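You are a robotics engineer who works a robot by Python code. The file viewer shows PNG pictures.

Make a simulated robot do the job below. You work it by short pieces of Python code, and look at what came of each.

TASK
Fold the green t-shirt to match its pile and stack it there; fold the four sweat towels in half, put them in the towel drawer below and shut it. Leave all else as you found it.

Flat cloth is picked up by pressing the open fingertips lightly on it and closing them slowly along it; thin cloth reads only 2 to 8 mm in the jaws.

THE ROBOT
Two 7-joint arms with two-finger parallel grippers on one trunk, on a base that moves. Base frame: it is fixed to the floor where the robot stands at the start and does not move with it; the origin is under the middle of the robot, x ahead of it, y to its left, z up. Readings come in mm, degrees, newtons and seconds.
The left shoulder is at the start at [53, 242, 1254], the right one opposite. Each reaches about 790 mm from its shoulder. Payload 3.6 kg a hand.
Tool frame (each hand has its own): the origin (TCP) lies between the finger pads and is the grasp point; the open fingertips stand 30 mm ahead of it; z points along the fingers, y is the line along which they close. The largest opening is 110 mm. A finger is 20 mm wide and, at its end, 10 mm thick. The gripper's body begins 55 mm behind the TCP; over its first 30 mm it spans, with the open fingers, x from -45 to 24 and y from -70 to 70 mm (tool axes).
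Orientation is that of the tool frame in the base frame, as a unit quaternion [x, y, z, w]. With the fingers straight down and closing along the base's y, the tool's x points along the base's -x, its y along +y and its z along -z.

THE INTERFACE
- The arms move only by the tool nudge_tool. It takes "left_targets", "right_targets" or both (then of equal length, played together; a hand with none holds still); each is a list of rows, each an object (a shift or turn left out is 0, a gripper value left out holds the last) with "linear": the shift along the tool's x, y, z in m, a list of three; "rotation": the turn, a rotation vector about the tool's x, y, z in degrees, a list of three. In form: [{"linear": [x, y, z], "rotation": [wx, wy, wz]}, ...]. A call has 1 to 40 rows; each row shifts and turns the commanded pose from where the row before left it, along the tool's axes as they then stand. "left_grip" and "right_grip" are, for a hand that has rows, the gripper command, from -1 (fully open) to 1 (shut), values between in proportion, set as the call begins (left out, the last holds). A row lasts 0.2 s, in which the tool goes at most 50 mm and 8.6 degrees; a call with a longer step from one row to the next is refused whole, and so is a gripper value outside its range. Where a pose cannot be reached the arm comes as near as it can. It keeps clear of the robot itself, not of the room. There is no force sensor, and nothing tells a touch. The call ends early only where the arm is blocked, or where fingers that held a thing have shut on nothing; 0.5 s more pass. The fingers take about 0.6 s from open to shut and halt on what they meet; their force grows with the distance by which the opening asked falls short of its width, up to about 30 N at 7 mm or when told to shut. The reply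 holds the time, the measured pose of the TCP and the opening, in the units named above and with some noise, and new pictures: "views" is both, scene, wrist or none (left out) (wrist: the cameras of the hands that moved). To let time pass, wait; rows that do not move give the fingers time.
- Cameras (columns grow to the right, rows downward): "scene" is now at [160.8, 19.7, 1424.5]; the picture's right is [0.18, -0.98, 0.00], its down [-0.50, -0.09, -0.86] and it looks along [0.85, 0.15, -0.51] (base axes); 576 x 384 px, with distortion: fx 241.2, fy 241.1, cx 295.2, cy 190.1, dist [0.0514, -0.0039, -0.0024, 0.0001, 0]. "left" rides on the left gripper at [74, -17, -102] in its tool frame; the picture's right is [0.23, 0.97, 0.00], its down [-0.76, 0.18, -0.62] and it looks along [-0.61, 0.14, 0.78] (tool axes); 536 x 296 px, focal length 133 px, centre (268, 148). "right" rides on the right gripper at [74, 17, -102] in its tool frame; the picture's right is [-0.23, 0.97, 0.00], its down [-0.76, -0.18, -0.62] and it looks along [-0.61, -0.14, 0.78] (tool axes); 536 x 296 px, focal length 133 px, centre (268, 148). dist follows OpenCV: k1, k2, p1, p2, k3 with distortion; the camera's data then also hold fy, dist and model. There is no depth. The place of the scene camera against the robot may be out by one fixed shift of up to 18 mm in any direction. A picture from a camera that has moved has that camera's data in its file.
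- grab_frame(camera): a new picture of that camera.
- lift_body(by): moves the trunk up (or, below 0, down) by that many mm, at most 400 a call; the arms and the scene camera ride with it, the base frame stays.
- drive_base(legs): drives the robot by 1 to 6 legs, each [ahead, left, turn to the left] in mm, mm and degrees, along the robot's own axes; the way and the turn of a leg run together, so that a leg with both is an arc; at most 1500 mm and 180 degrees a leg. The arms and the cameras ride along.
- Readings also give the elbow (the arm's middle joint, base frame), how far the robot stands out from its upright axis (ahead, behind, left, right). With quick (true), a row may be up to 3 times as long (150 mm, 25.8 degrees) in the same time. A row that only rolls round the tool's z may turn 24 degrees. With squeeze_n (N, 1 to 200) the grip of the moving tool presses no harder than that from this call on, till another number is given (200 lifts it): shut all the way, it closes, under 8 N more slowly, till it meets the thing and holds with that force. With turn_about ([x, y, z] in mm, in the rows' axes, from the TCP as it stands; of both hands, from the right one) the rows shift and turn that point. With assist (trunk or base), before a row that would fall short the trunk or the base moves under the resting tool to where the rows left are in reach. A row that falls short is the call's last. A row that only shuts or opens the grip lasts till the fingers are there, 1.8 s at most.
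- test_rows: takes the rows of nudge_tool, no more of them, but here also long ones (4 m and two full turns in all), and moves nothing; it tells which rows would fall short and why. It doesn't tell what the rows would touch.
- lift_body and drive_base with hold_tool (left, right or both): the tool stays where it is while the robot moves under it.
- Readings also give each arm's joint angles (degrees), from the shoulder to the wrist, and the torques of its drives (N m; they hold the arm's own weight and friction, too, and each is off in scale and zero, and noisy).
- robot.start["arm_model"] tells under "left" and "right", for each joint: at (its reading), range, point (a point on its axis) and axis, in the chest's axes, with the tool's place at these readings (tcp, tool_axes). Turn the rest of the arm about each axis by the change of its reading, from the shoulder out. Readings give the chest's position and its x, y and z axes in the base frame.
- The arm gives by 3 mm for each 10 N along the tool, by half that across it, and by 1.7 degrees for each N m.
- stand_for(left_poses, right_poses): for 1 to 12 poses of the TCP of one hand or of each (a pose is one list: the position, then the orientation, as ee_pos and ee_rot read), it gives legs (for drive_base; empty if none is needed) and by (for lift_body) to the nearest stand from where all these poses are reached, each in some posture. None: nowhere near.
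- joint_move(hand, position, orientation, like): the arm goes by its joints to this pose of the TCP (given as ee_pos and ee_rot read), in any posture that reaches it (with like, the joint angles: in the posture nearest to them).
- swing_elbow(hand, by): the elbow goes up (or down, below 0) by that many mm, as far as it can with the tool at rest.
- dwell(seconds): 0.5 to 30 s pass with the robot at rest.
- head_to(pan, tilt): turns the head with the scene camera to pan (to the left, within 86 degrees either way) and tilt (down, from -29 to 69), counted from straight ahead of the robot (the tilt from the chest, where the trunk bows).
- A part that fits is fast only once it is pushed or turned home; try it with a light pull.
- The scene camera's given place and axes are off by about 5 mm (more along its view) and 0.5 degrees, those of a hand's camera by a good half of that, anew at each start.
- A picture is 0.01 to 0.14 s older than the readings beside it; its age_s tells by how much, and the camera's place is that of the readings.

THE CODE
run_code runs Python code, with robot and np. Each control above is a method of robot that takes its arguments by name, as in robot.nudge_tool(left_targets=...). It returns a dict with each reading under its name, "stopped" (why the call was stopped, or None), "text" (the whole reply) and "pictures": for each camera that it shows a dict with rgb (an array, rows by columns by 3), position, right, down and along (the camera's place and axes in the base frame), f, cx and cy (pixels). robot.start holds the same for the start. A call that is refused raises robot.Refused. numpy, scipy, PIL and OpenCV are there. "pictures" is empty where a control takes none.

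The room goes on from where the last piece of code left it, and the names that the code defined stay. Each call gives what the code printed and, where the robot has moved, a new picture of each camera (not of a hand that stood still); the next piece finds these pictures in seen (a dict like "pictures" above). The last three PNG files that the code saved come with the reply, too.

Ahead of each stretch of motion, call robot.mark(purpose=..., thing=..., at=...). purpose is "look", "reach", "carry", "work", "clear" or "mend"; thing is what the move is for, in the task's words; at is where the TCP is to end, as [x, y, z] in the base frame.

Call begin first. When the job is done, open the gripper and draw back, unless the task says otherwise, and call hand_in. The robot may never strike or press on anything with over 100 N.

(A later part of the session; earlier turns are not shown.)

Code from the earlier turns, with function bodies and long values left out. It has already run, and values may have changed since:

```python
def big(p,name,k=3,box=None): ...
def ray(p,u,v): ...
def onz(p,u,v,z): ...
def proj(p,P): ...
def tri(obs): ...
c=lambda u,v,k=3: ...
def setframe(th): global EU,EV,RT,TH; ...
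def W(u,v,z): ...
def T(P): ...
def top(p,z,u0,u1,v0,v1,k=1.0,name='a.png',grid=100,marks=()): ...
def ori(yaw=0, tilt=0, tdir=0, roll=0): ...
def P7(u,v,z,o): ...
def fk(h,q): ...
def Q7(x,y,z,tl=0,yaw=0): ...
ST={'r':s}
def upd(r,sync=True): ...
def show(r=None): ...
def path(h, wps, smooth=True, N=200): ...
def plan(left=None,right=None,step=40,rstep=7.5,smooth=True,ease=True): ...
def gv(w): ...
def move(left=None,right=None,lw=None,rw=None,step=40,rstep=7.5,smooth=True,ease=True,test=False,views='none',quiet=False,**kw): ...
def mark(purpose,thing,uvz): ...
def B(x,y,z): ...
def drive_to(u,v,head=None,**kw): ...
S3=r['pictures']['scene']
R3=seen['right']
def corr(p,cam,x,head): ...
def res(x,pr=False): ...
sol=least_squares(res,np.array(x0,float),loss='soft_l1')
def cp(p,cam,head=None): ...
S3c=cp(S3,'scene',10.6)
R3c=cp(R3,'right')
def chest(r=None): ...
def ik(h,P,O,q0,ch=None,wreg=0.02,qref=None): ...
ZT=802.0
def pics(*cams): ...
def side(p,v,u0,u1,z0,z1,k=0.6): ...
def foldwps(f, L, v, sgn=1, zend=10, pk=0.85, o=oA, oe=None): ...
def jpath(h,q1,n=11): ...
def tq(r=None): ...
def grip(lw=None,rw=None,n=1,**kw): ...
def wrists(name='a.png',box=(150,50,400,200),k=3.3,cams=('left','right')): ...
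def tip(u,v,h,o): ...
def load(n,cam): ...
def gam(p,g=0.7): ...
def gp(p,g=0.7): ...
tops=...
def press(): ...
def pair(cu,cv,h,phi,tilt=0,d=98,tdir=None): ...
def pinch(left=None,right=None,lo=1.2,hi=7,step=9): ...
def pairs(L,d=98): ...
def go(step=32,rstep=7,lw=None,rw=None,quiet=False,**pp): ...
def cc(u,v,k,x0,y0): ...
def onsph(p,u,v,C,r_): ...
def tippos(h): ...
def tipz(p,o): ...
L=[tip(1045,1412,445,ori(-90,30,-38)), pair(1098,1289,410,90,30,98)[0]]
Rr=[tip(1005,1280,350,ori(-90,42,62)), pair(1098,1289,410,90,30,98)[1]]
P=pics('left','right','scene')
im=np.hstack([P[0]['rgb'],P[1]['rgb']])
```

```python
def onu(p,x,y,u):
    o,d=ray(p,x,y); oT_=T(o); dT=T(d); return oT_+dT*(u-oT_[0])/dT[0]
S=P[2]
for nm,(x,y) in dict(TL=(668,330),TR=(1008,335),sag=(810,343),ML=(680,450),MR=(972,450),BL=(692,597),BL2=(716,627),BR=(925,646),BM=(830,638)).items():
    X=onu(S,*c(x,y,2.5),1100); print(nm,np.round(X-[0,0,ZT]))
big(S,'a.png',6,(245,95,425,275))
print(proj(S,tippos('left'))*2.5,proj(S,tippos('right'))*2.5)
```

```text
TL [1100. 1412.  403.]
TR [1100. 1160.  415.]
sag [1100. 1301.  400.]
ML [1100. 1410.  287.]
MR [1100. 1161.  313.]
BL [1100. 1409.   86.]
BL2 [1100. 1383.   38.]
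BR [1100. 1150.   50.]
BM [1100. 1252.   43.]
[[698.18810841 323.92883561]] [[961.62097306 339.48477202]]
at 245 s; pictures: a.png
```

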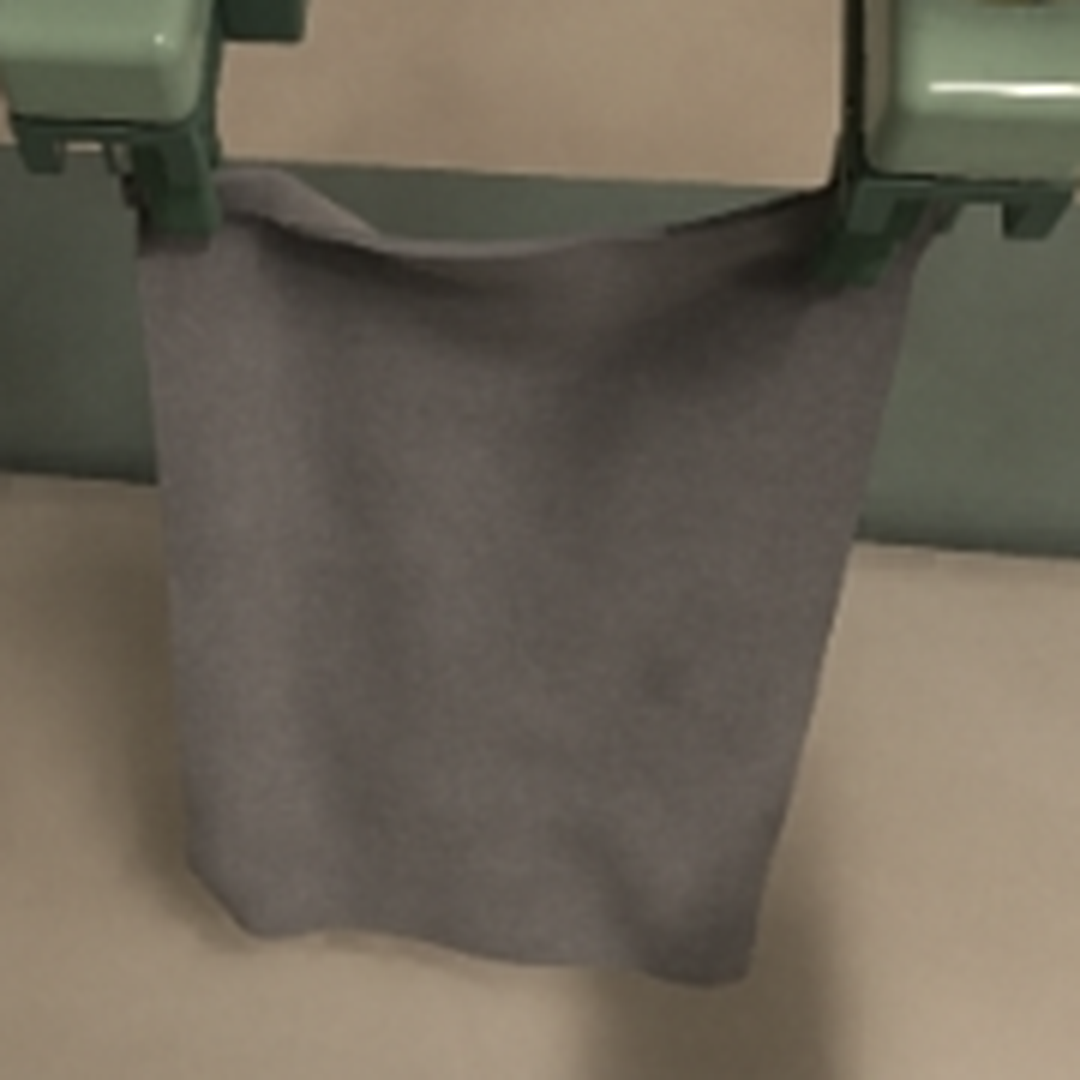

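```python
vg=1035
mark('carry','grey sweat towel',(1007,vg,ZT+436))
drive_to(445,vg)
print(T(tippos('left')),T(tippos('right')))
mark('work','grey sweat towel',(750,vg,ZT+138))
dg=103
pp=pairs([(1012,vg,358,90,30),(965,vg,312,90,26),(860,vg,213,90,14),(750,vg,110,90,0)],dg)
go(**pp,step=30)
P=pics('left','right','scene')
tops([P[2],P[0],P[1]],ZT+3,700,1150,vg-220,vg+220,1.4)
```

```text
left T [1007.8 1135.7 1237.6] cmd [1007.8 1135.7 1237.6] z [ 0.5  -0.   -0.87] y [0.87 0.   0.5 ] w 4.3 elb [ 784. 1382. 1324.] q [ 108.   24.  -80.   91.  112. -113.   11.]
right T [1007.4  939.7 1238. ] cmd [1007.4  939.7 1238. ] z [ 0.5  -0.01 -0.87] y [ 0.87 -0.    0.5 ] w 3.0 elb [ 730.  718. 1448.] q [ 138.   19. -123.   91.  -97.   73.  -45.]
base [ 447. 1035.] 10.8 chest [ 479. 1038. 1254.] pitch 5.4 out [590.0, 310.0, 420.0, 390.0] trunk [-367.0, 396.0] stopped None t 247.0
[1022.86034507 1135.6107256  1211.64847695] [1022.24862018  939.57199575 1211.95853772]
11 rows: every row is in reach
left T [ 749.3 1137.3  942.5] cmd [ 750. 1138.  942.] z [ 0. -0. -1.] y [ 1. -0.  0.] w 4.3 elb [ 763. 1424. 1174.] q [  80.   33. -100.  129.   99. -101.   40.]
right T [749.7 931.3 941.8] cmd [750. 932. 942.] z [ 0.  0. -1.] y [ 1. -0.  0.] w 3.0 elb [ 793.  710. 1314.] q [ 111.   20. -133.  130. -120.   61.    3.]
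base [ 447. 1035.] 10.8 chest [ 478. 1037. 1254.] pitch 5.4 out [410.0, 310.0, 460.0, 400.0] trunk [-367.0, 396.0] stopped None t 250.4
Traceback (most recent call last):
  File "code84", line 10, in <module>
    P=pics('left','right','scene')
  File "code16", line 5, in pics
    r=robot.grab_frame(camera=k); out.append(cp(r['pictures'][k],k))
                                             ~~^^^^^^^^^^^^^^^^^^^^
  File "code12", line 2, in cp
    def cp(p,cam,head=None): return corr(p,cam,X,ST['r']['robot x, y, heading'][2] if head is None else head)
                                    ~~~~^^^^^^^^^^^^^^^^^^^^^^^^^^^^^^^^^^^^^^^^^^^^^^^^^^^^^^^^^^^^^^^^^^^^^
  File "code11", line 13, in corr
    q=dict(p); q['position']=np.array(p['position'],float)+M@x[i:i+3]
                                                           ~^~~~~~~~~
ValueError: matmul: Input operand 1 has a mismatch in its core dimension 0, with gufunc signature (n?,k),(k,m?)->(n?,m?) (size 0 is different from 3)
at 250 s; pictures: scene, right, left
```

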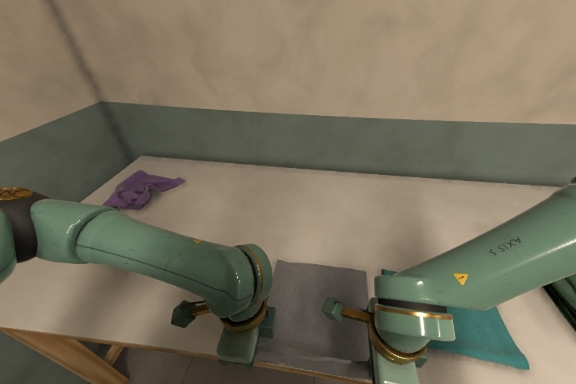

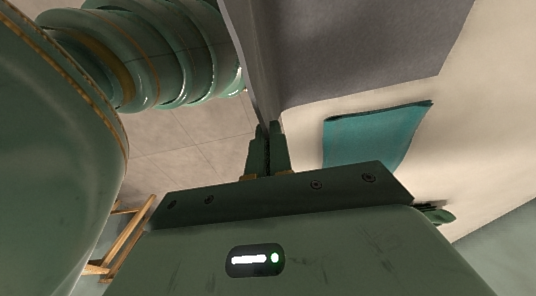

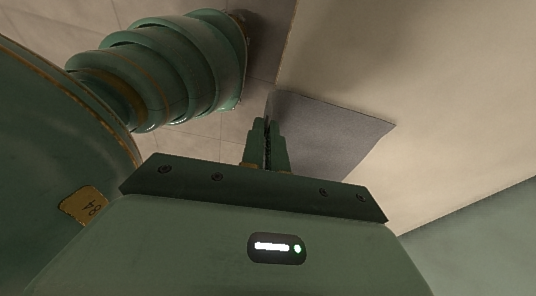

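```python
CAL=sol.x[:21].copy()
def cp(p,cam,head=None): return corr(p,cam,CAL,ST['r']['robot x, y, heading'][2] if head is None else head)
print(corr(R3,'right',CAL,10.6)['position'],R3c['position'])
print(corr(S3,'scene',CAL,10.6)['position'],S3c['position'])
P=pics('left','right','scene')
tops([P[2],P[0],P[1]],ZT+3,700,1150,vg-220,vg+220,1.4)
```

```text
[ 508.86529537  719.79951596 1080.1058334 ] [ 508.86529537  719.79951596 1080.1058334 ]
[ 304.34646369  980.63100549 1417.2078946 ] [ 304.34646369  980.63100549 1417.2078946 ]
at 251 s; pictures: a.png
```

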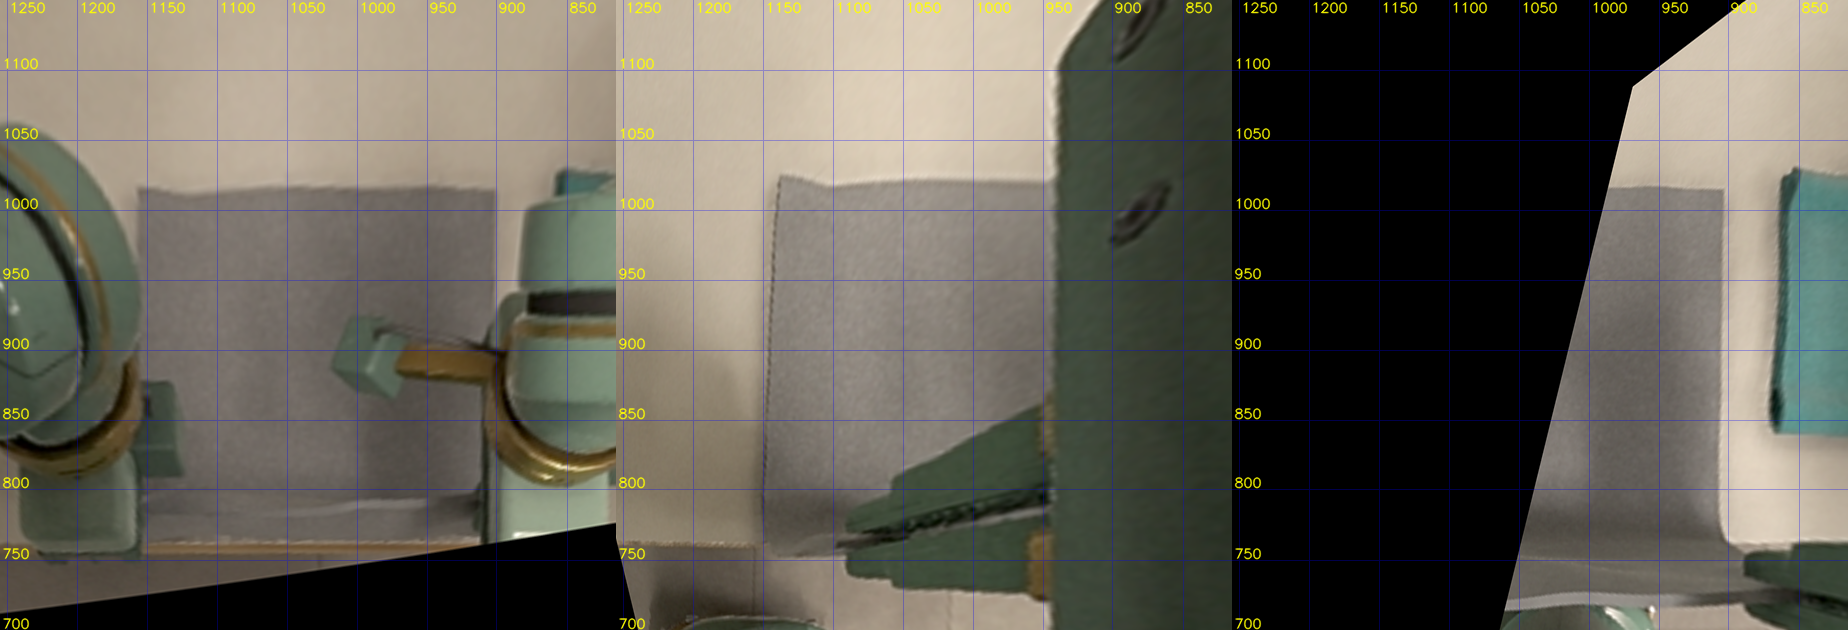

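```python
edge=1016
mark('work','grey sweat towel',(edge-32,vg,ZT+45))
go(**pairs([(830,vg,138,90,-6),(913,vg,92,90,-9),(edge-36,vg,15,90,-9)],dg),step=28)
P=pics('left','right','scene')
tops([P[2],P[0],P[1]],ZT+5,750,1100,vg-200,vg+200,1.5)
wrists('b.png')
```

```text
8 rows: every row is in reach
left T [ 984.2 1137.2  847.4] cmd [ 984.7 1138.   846.6] z [-0.16  0.   -0.99] y [ 0.99 -0.   -0.16] w 4.3 elb [ 784. 1287. 1128.] q [ 72.   7. -88.  44. 108. -96. -23.]
right T [984.7 931.4 846.7] cmd [984.7 932.  846.6] z [-0.15  0.   -0.99] y [ 0.99 -0.   -0.15] w 3.0 elb [ 804.  798. 1184.] q [  86.    4. -127.   46.  -83.   75.  -75.]
base [ 447. 1035.] 10.8 chest [ 478. 1036. 1254.] pitch 5.4 out [630.0, 310.0, 320.0, 320.0] trunk [-367.0, 396.0] stopped None t 253.4
at 253 s; pictures: scene, right, left, a.png, b.png
```

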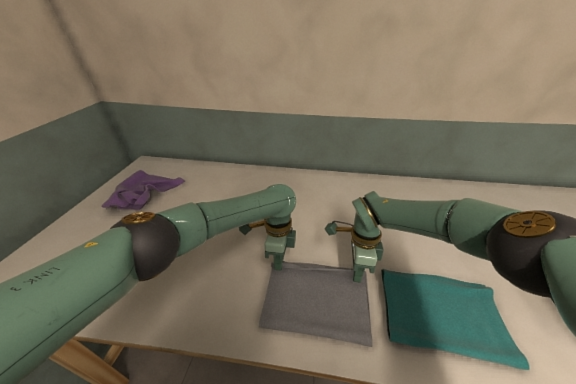

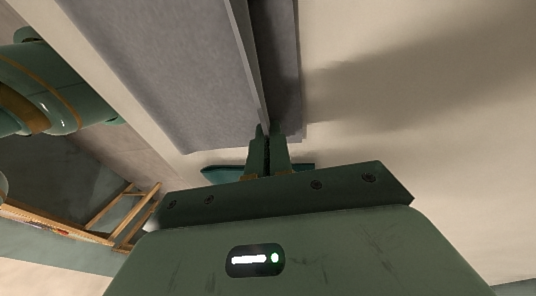

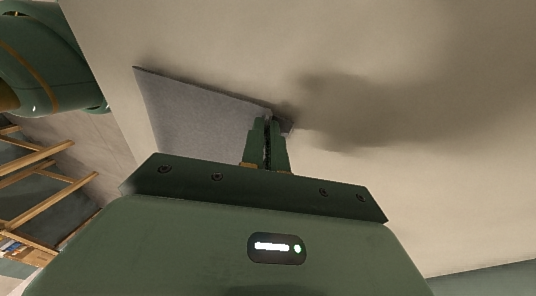

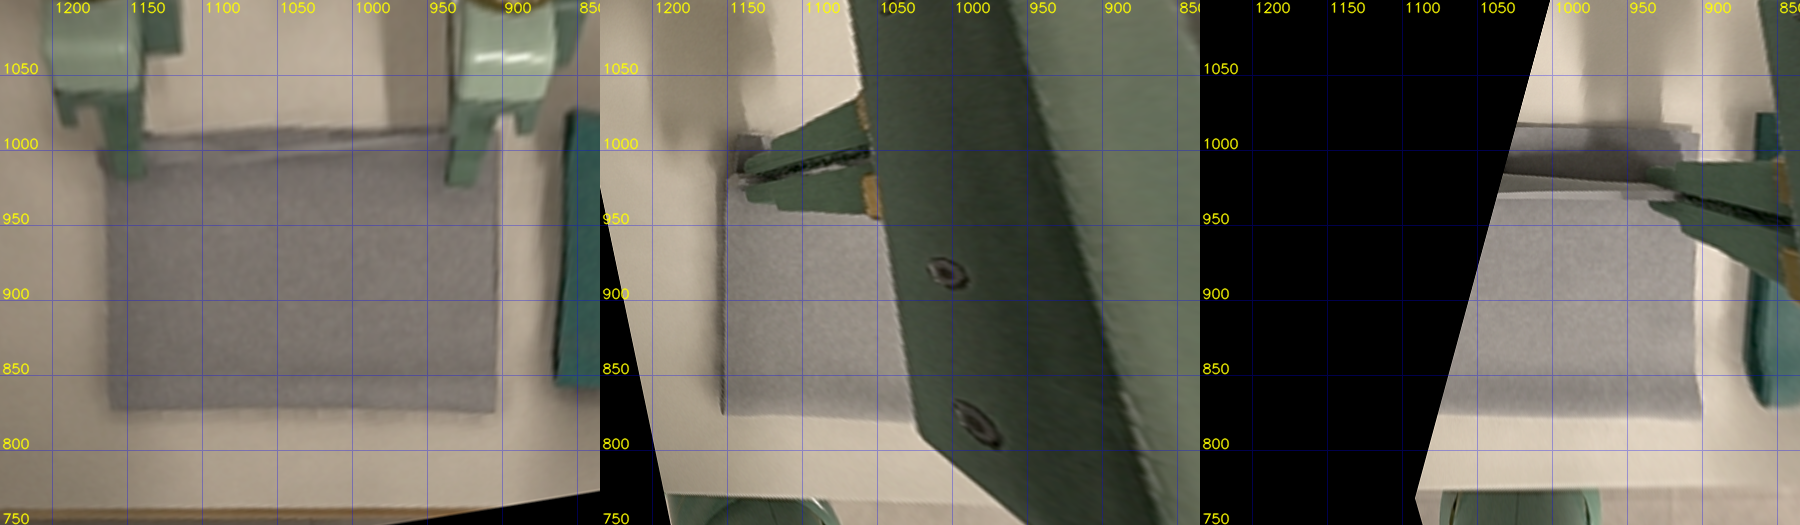

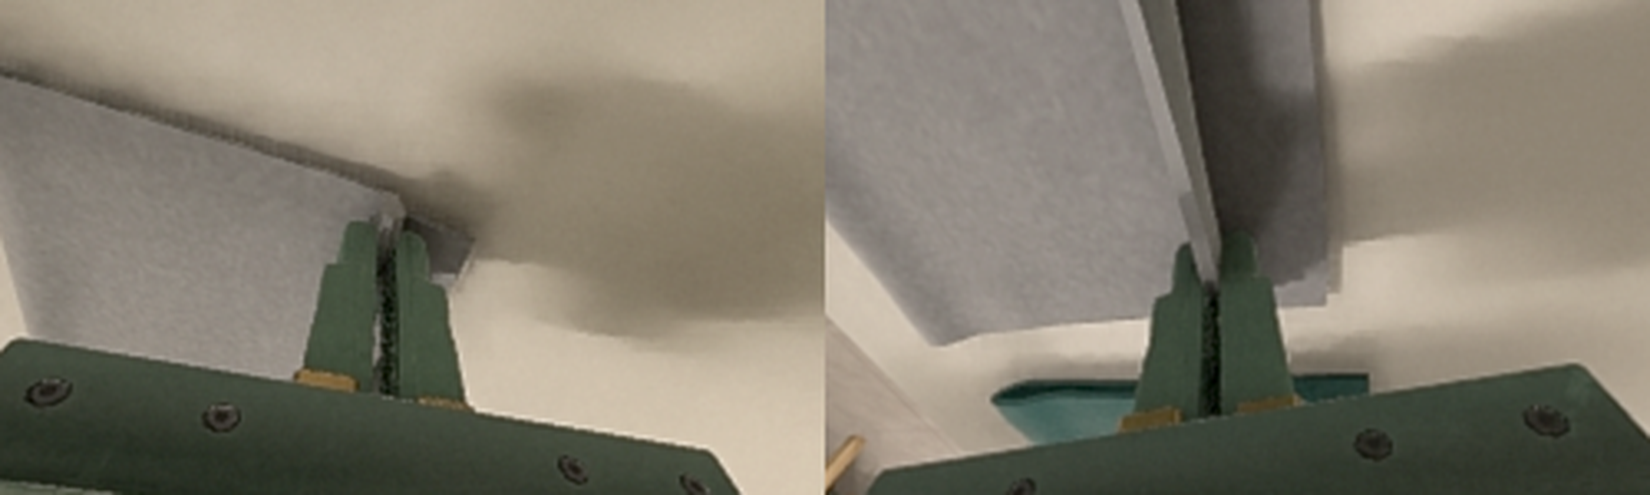

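```python
mark('clear','grey sweat towel',(990,vg,ZT+150))
move(**pairs([(996,vg,17,90,-3)],dg),lw=46,rw=46,step=7,quiet=True)
move(**pairs([(1000,vg,50,90,-3),(985,vg,130,90,0)],dg),step=30)
P=pics('left','right','scene')
tops([P[2],P[0],P[1]],ZT+5,750,1100,vg-200,vg+200,1.5)
```

```text
left T [ 984.2 1136.9  962.5] cmd [ 985. 1138.  962.] z [ 0. -0. -1.] y [ 1. -0.  0.] w 45.6 elb [ 793. 1353. 1185.] q [  82.   19.  -88.   73.  110. -102.   -4.]
right T [985.  930.9 961.9] cmd [985. 932. 962.] z [ 0. -0. -1.] y [ 1. -0.  0.] w 45.6 elb [ 805.  742. 1282.] q [ 104.   14. -125.   74.  -91.   72.  -57.]
base [ 447. 1035.] 10.8 chest [ 478. 1036. 1254.] pitch 5.4 out [600.0, 310.0, 390.0, 370.0] trunk [-367.0, 396.0] stopped None t 255.8
at 256 s; pictures: scene, right, left, a.png
```

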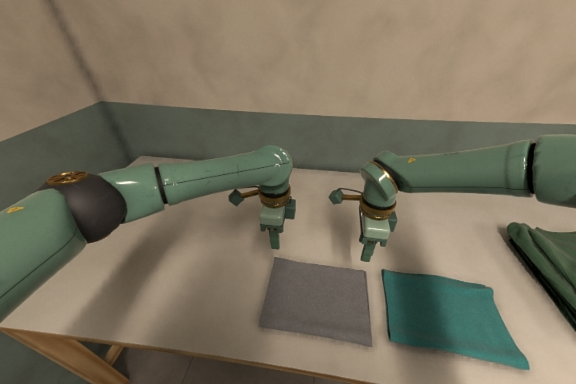

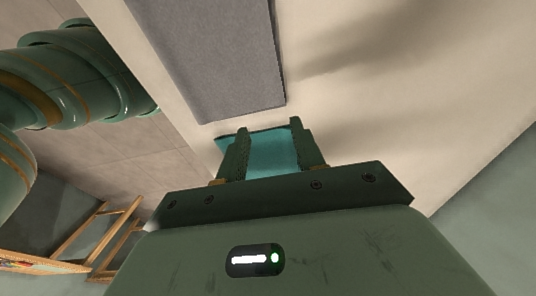

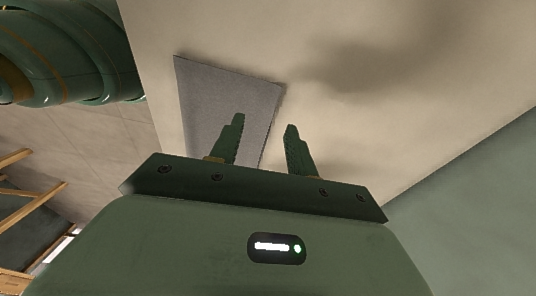

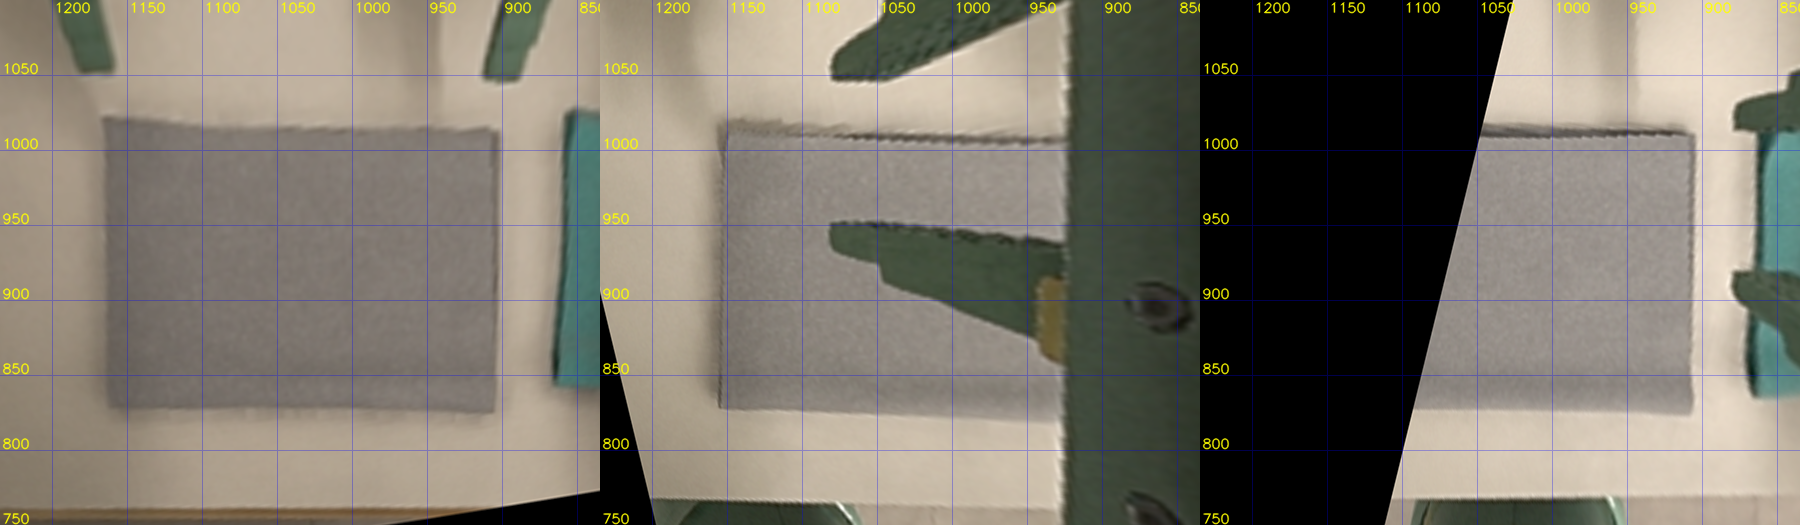

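```python
mark('reach','purple sweat towel',(1100,1560,ZT+160))
drive_to(560,1450)
upd(robot.head_to(pan=26,tilt=40))
S=pics('scene'); Sp0=S
Lp0=pics('left')
tops([S,Lp0],ZT+6,1100,1480,1550,1930,2.2)
q_=proj(S,W(1270,1740,ZT))[0].astype(int); big(gam(S) if not isinstance(gam(S),dict) else gam(S),'b.png',8,(q_[0]-70,q_[1]-50,q_[0]+70,q_[1]+50)); print(q_)
```

```text
left T [1096.  1552.2  962.5] cmd [1096.  1552.2  962.5] z [ 0.  0. -1.] y [ 1. -0.  0.] w 45.6 elb [ 905. 1769. 1185.] q [  82.   19.  -88.   73.  110. -102.   -4.]
right T [1096.6 1346.7  962.1] cmd [1096.6 1346.7  962.1] z [ 0. -0. -1.] y [ 1. -0.  0.] w 45.6 elb [ 918. 1159. 1283.] q [ 104.   14. -125.   74.  -91.   72.  -57.]
base [ 556. 1451.] 10.9 chest [ 590. 1451. 1254.] pitch 5.4 out [600.0, 310.0, 390.0, 370.0] trunk [-367.0, 396.0] stopped None t 258.9
[302 205]
at 260 s; pictures: scene, right, left, a.png, b.png
```

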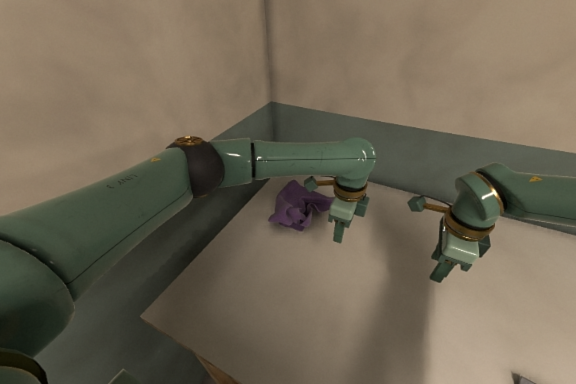

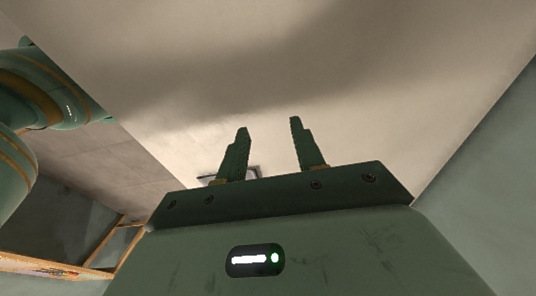

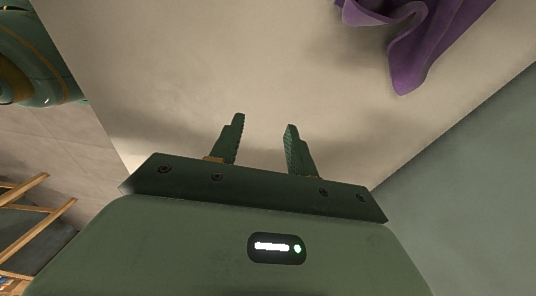

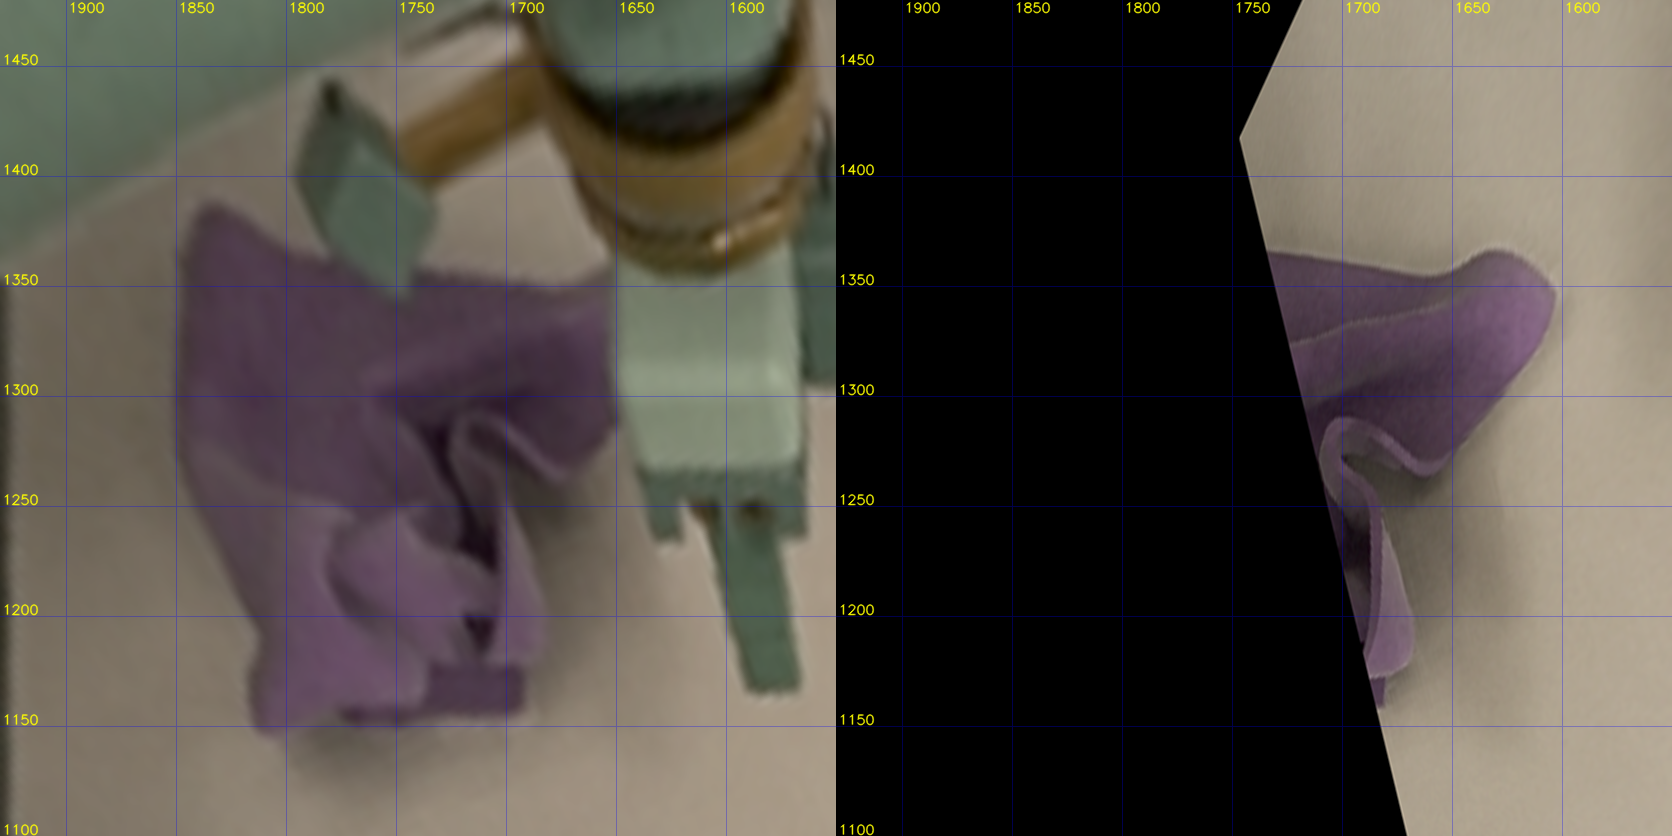

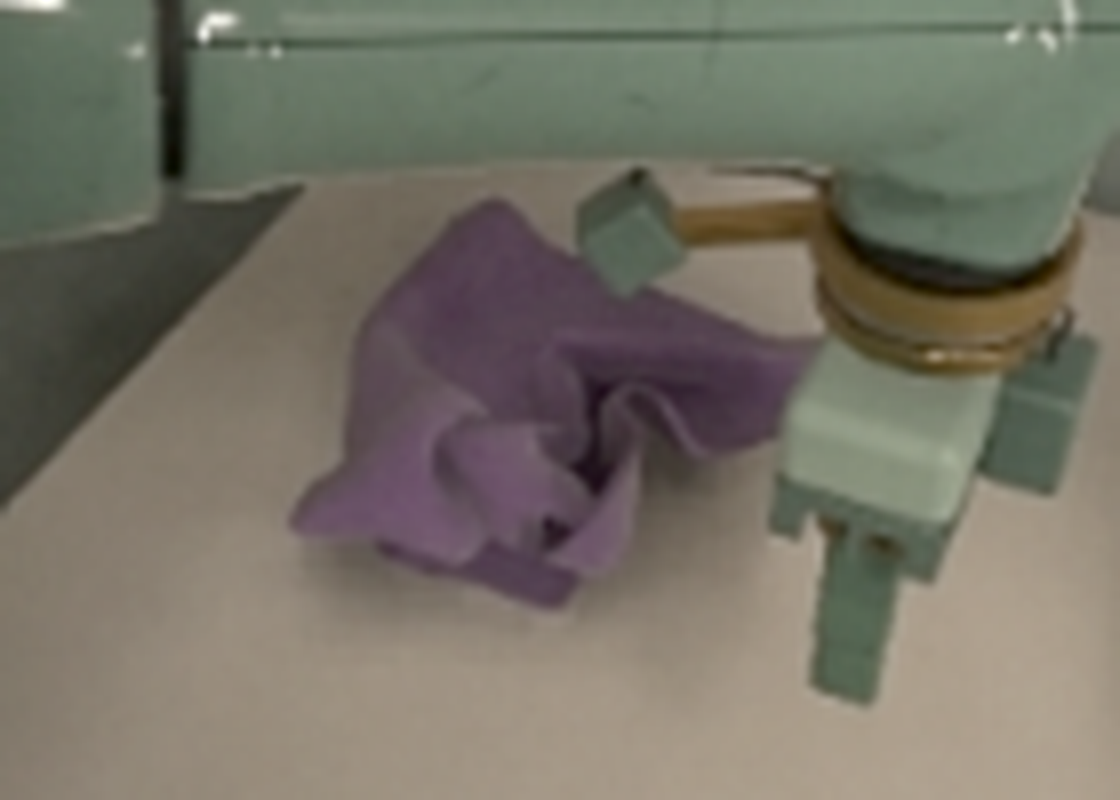

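```python
mark('reach','purple sweat towel',(1140,1712,ZT+30))
go(left=[tip(1130,1712,95,ori(-90,5))],lw=42,step=35)
Lp1,S=pics('left','scene')
big(gam(Lp1),'a.png',4.5,(180,0,480,180))
tops([Lp1],ZT+4,1080,1400,1570,1900,3,'b.png')
```

```text
5 rows: every row is in reach
left T [1127.7 1712.4  926.7] cmd [1127.4 1712.   926.9] z [ 0.08 -0.   -1.  ] y [ 1.   -0.    0.08] w 41.6 elb [ 863. 1854. 1165.] q [ 76.  36. -82.  72. 101. -93. -27.]
right T [1096.8 1346.9  962.1] cmd [1096.8 1347.   962.1] z [ 0. -0. -1.] y [ 1. -0.  0.] w 45.6 elb [ 918. 1159. 1283.] q [ 104.   14. -125.   74.  -91.   72.  -57.]
base [ 556. 1451.] 10.9 chest [ 590. 1452. 1254.] pitch 5.4 out [620.0, 310.0, 470.0, 370.0] trunk [-367.0, 396.0] stopped None t 261.5
at 262 s; pictures: scene, left, a.png, b.png
```

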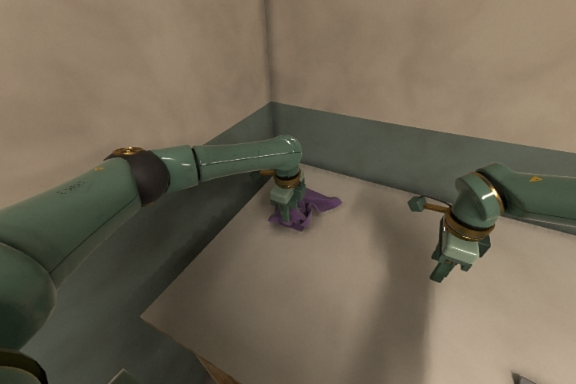

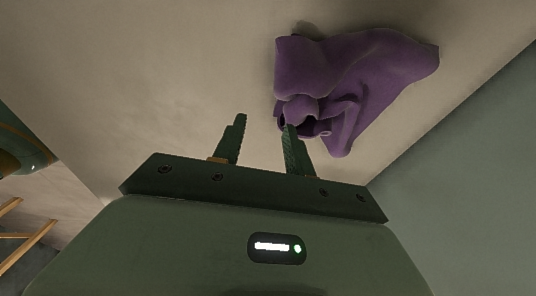

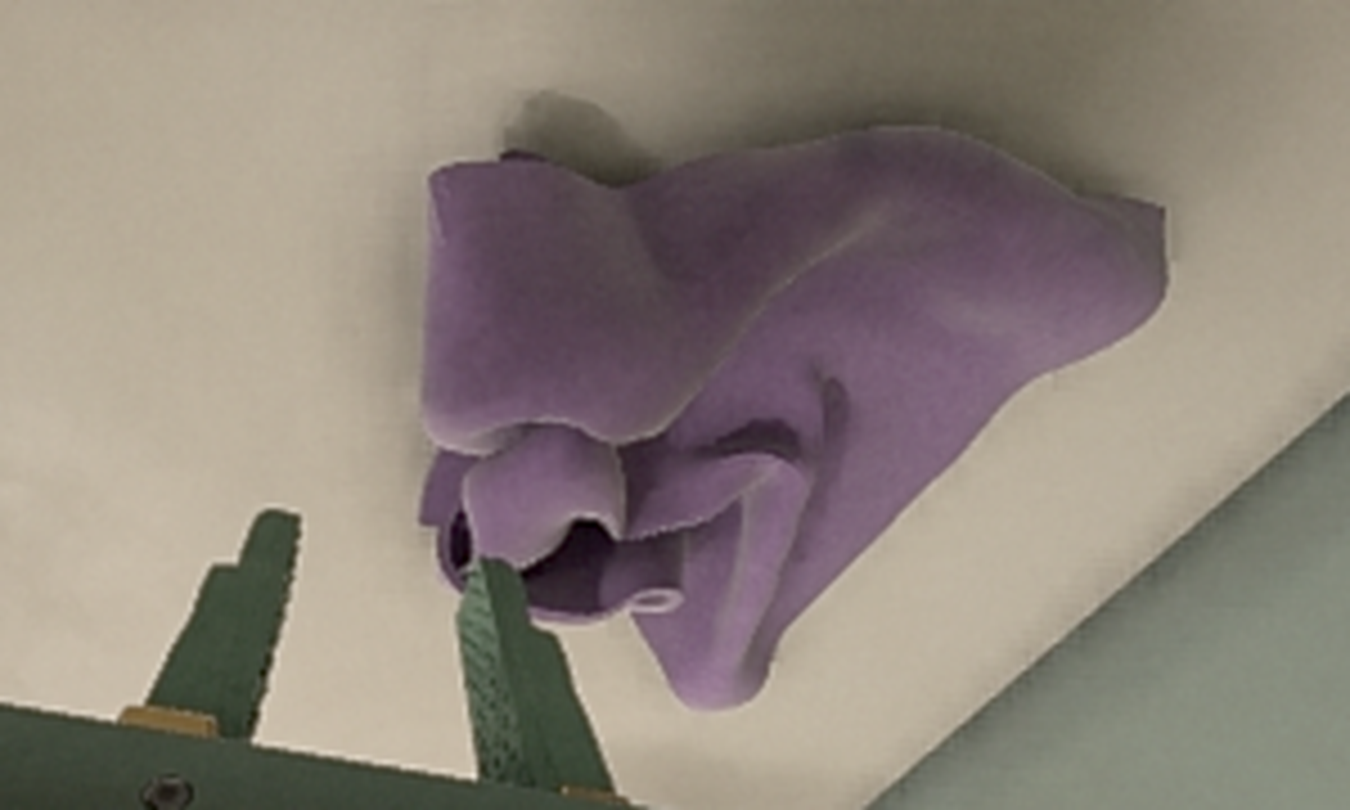

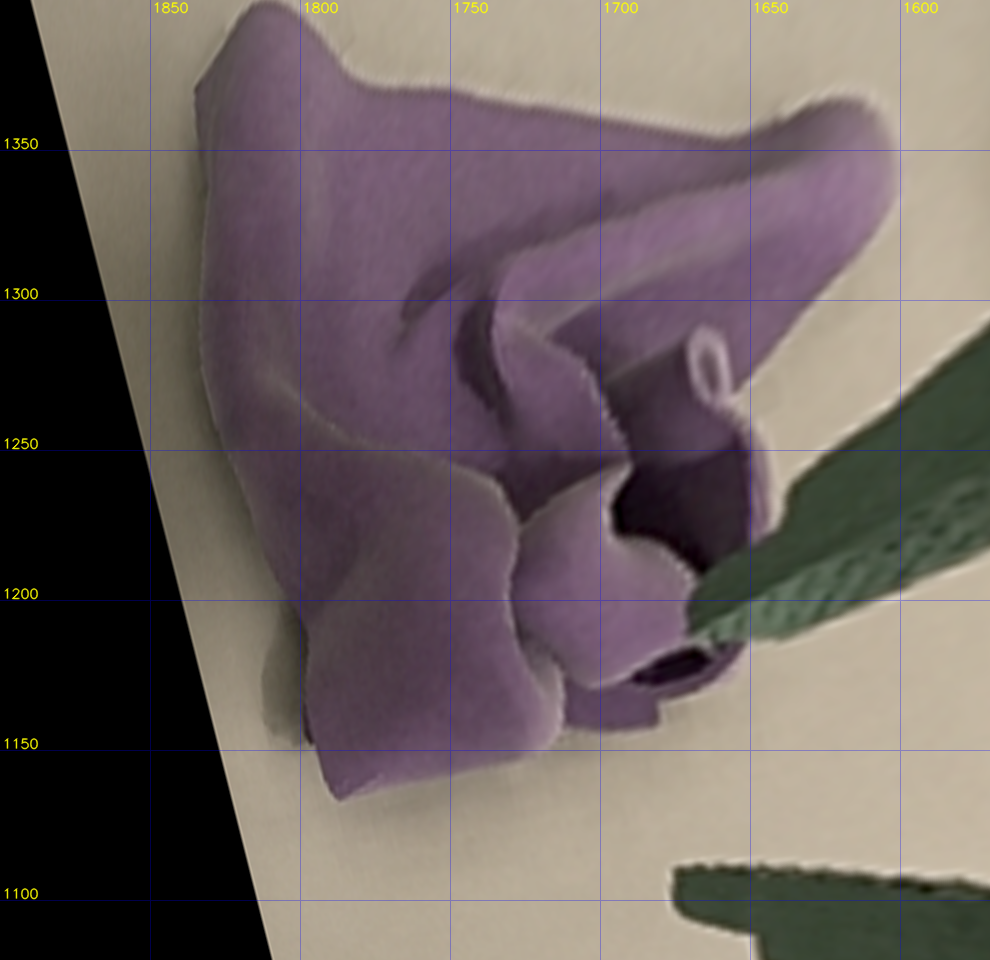

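```python
big(gam(Lp1),'a.png',10,(255,70,355,160))
big(gam(Lp0),'b.png',8,(320,0,460,110))
S2_=pics('scene')
im=np.hstack([gam(Sp0)[185:245,262:342],gam(S2_)[185:245,262:342]]); big(im,'c.png',11)
def tr(obs):
    Xx,e=tri(obs); return np.round(T(Xx)-[0,0,ZT]),e
sp=lambda x,y:(Sp0,*cc(x,y,8,232,155)); l1=lambda x,y:(Lp1,*cc(x,y,4.5,180,0))
print('NR',tr([sp(566,607),l1(419,523)]))
print('NLfold',tr([sp(292,522),l1(430,178)]))
print('flap right end',tr([sp(465,562),l1(440,440)]))
print('tube nose',tr([sp(575,570),l1(440,555)]))
print('loop',tr([sp(640,392),l1(680,598)]))
print('FL',tr([sp(490,200),l1(1166,270)]))
print(T(Lp1['position']),T(Lp0['position']))
```

```text
NR (array([1154., 1687.,   15.]), [array([ 0.4, -0.3]), array([-0.6, -0.7])])
NLfold (array([1126., 1790.,   42.]), [array([ 1.4, -0.3]), array([-1.8, -4.9])])
flap right end (array([1148., 1726.,   30.]), [array([ 1.1, -0.7]), array([-1.7, -2.3])])
tube nose (array([1160., 1685.,   33.]), [array([ 0.6, -0.6]), array([-1.1, -1.2])])
loop (array([1243., 1695.,   55.]), [array([ 0.4, -0.8]), array([-1.5, -1. ])])
FL (array([1340., 1816.,   44.]), [array([-0. ,  0.1]), array([0.5, 0. ])])
[1104.25005018 1784.00603199 1028.71527139] [1081.43592797 1624.01326024 1066.0171762 ]
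at 262 s; pictures: a.png, b.png, c.png
```

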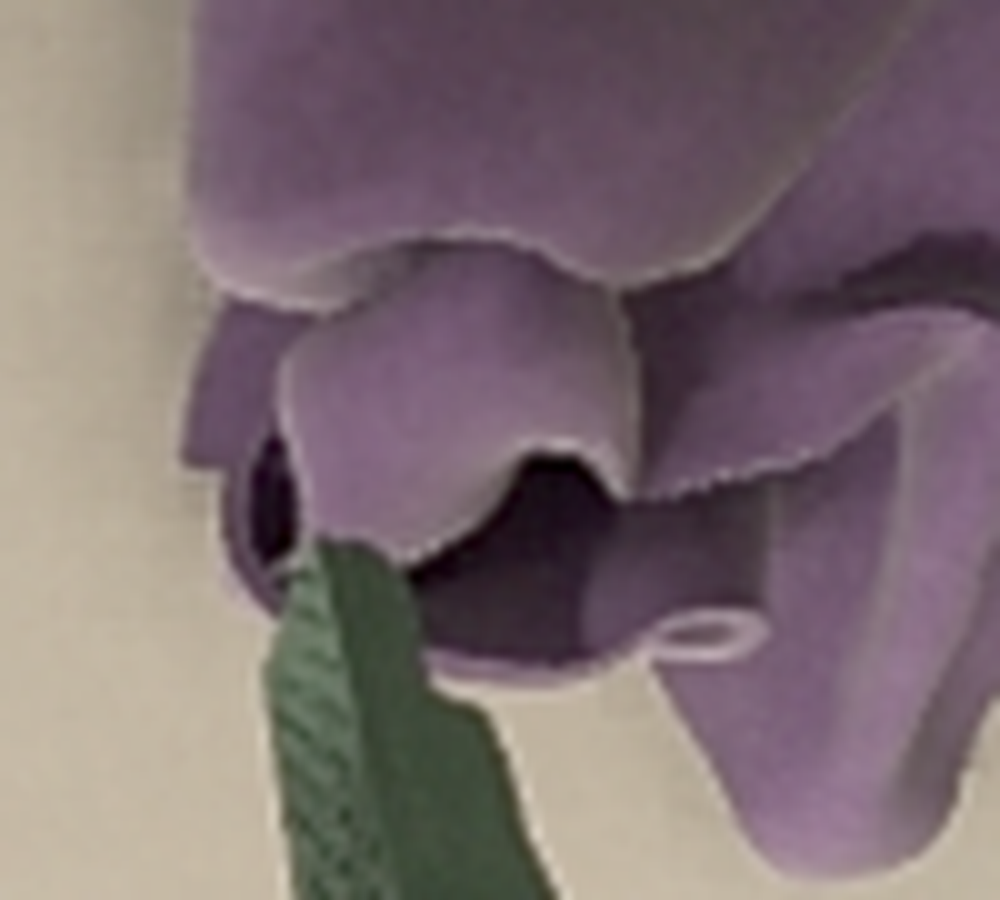

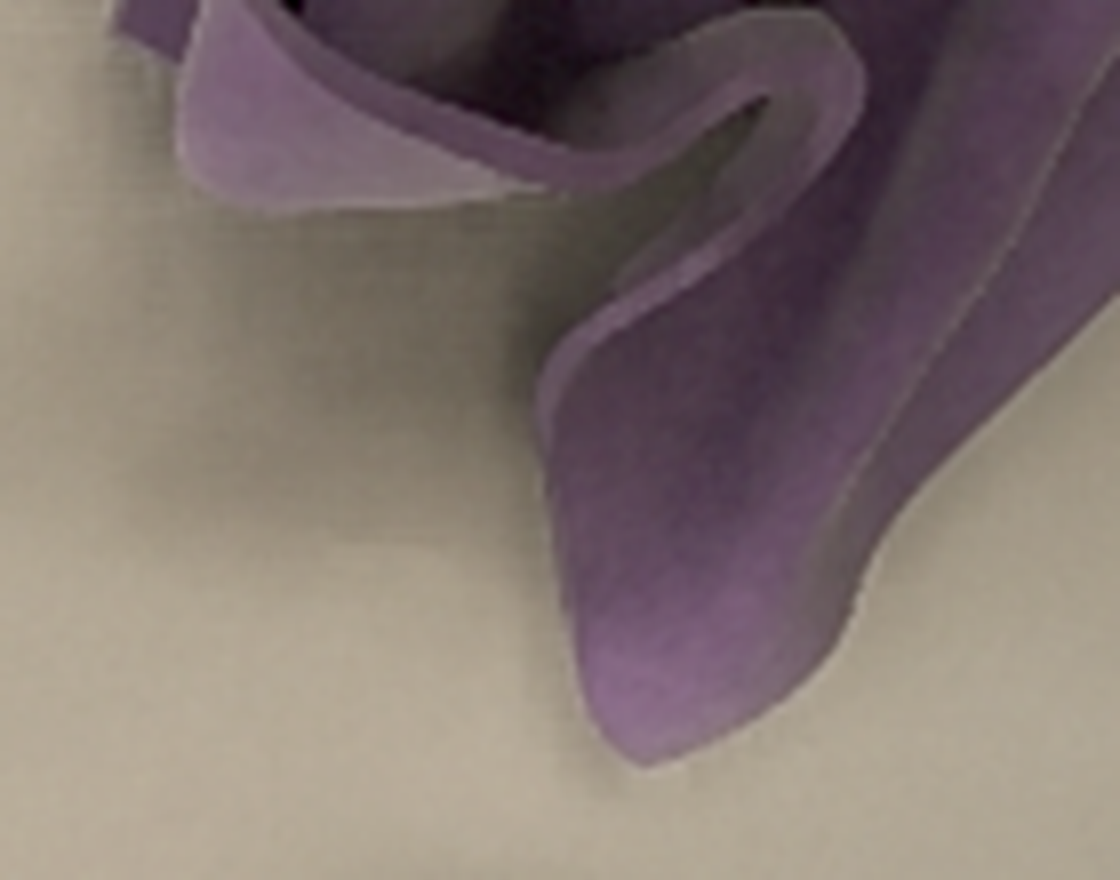

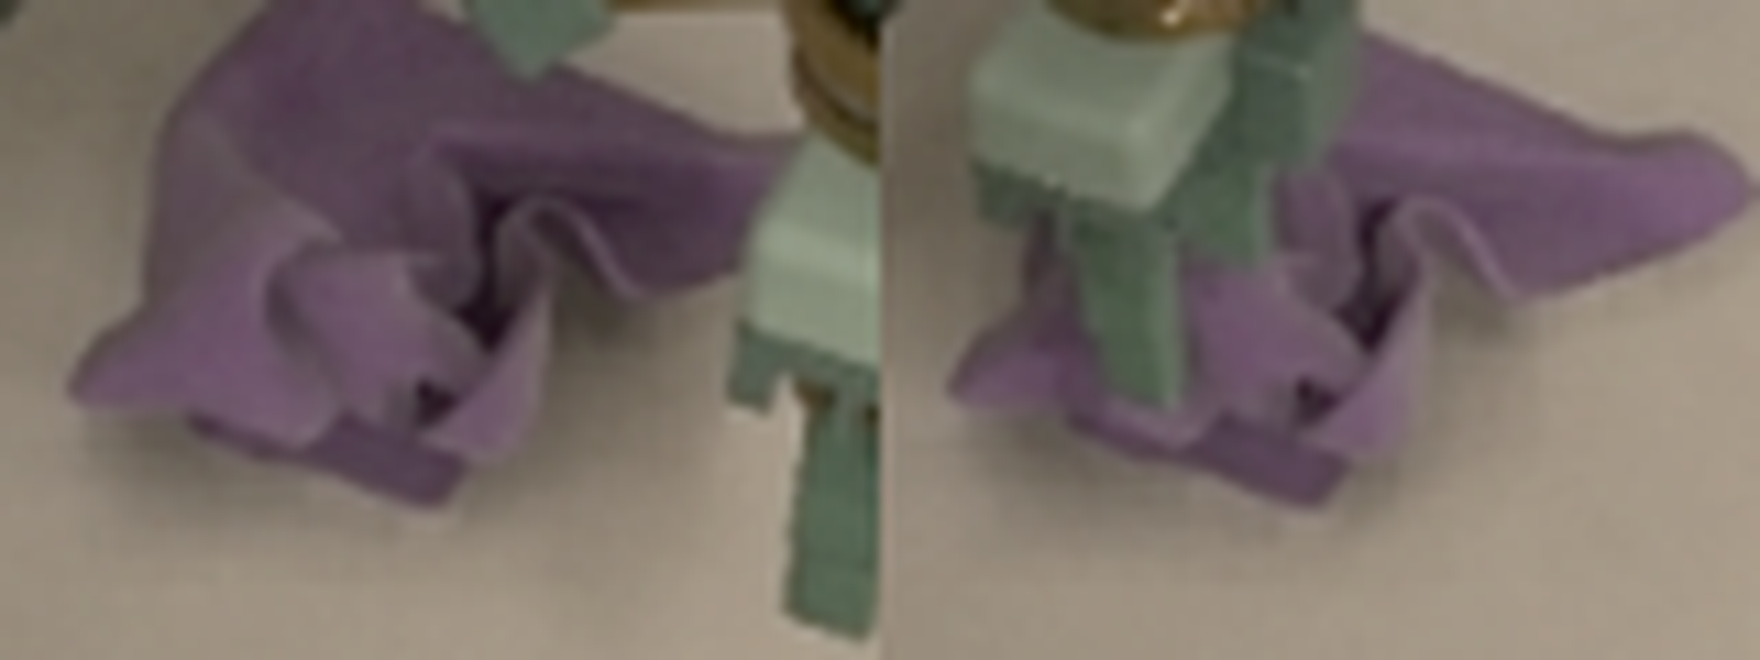

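```python
print('NR',tr([(Lp0,*cc(108,35,8,320,0)),(Lp1,*cc(183,465,10,255,70))]), np.round(T(onz(Lp1,*cc(183,465,10,255,70),ZT+4))), np.round(T(onz(Lp0,*cc(108,35,8,320,0),ZT+4))))
print('nose',tr([(Lp0,*cc(185,150,8,320,0)),(Lp1,*cc(240,570,10,255,70))]))
print('loop',tr([(Lp0,*cc(860,60,8,320,0)),(Lp1,*cc(765,625,10,255,70))]))
mark('reach','purple sweat towel',(1170,1700,ZT+30))
drive_to(565,1345,hold_tool='left')
show(upd(robot.lift_body(by=-65,hold_tool='both')))
Lp2,S=pics('left','scene')
tops([Lp2,S],ZT+4,1100,1300,1620,1820,4,'b.png',grid=20)
```

```text
NR (array([1159., 1681.,    5.]), [array([-0.2, -0.1]), array([0.2, 0.1])]) [1159. 1681.  806.] [1159. 1681.  806.]
nose (array([1172., 1669.,   19.]), [array([-1.2, -0.5]), array([0.9, 0.4])])
loop (array([1249., 1693.,   52.]), [array([0.7, 0. ]), array([-0.4, -0.2])])
left T [1127.2 1711.3  926.8] cmd [1127.2 1711.3  926.8] z [ 0.08 -0.   -1.  ] y [1.   0.   0.08] w 41.6 elb [ 838. 1793. 1169.] q [ 73.  47. -78.  70. 102. -91. -40.]
right T [1104.4 1237.8  962.4] cmd [1104.4 1237.8  962.4] z [ 0. -0. -1.] y [ 1. -0.  0.] w 45.6 elb [ 925. 1051. 1283.] q [ 104.   14. -125.   74.  -91.   72.  -57.]
base [ 564. 1343.] 10.6 chest [ 598. 1345. 1254.] pitch 5.4 out [610.0, 300.0, 520.0, 370.0] trunk [-367.0, 396.0] stopped None t 264.6
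left T [1127.1 1711.6  927.1] cmd [1127.1 1711.6  927.1] z [ 0.09  0.   -1.  ] y [1.   0.   0.09] w 41.6 elb [ 842. 1817. 1132.] q [  82.   53.  -77.   81.  109. -101.  -31.]
right T [1105.1 1237.9  962.9] cmd [1105.1 1237.9  962.9] z [ 0. -0. -1.] y [ 1. -0.  0.] w 45.6 elb [ 932. 1032. 1263.] q [ 116.   18. -124.   83.  -90.   77.  -56.]
base [ 564. 1343.] 10.6 chest [ 617. 1345. 1189.] pitch 8.4 out [610.0, 300.0, 540.0, 390.0] trunk [-302.0, 461.0] stopped None t 266.3
at 266 s; pictures: scene, right, b.png
```

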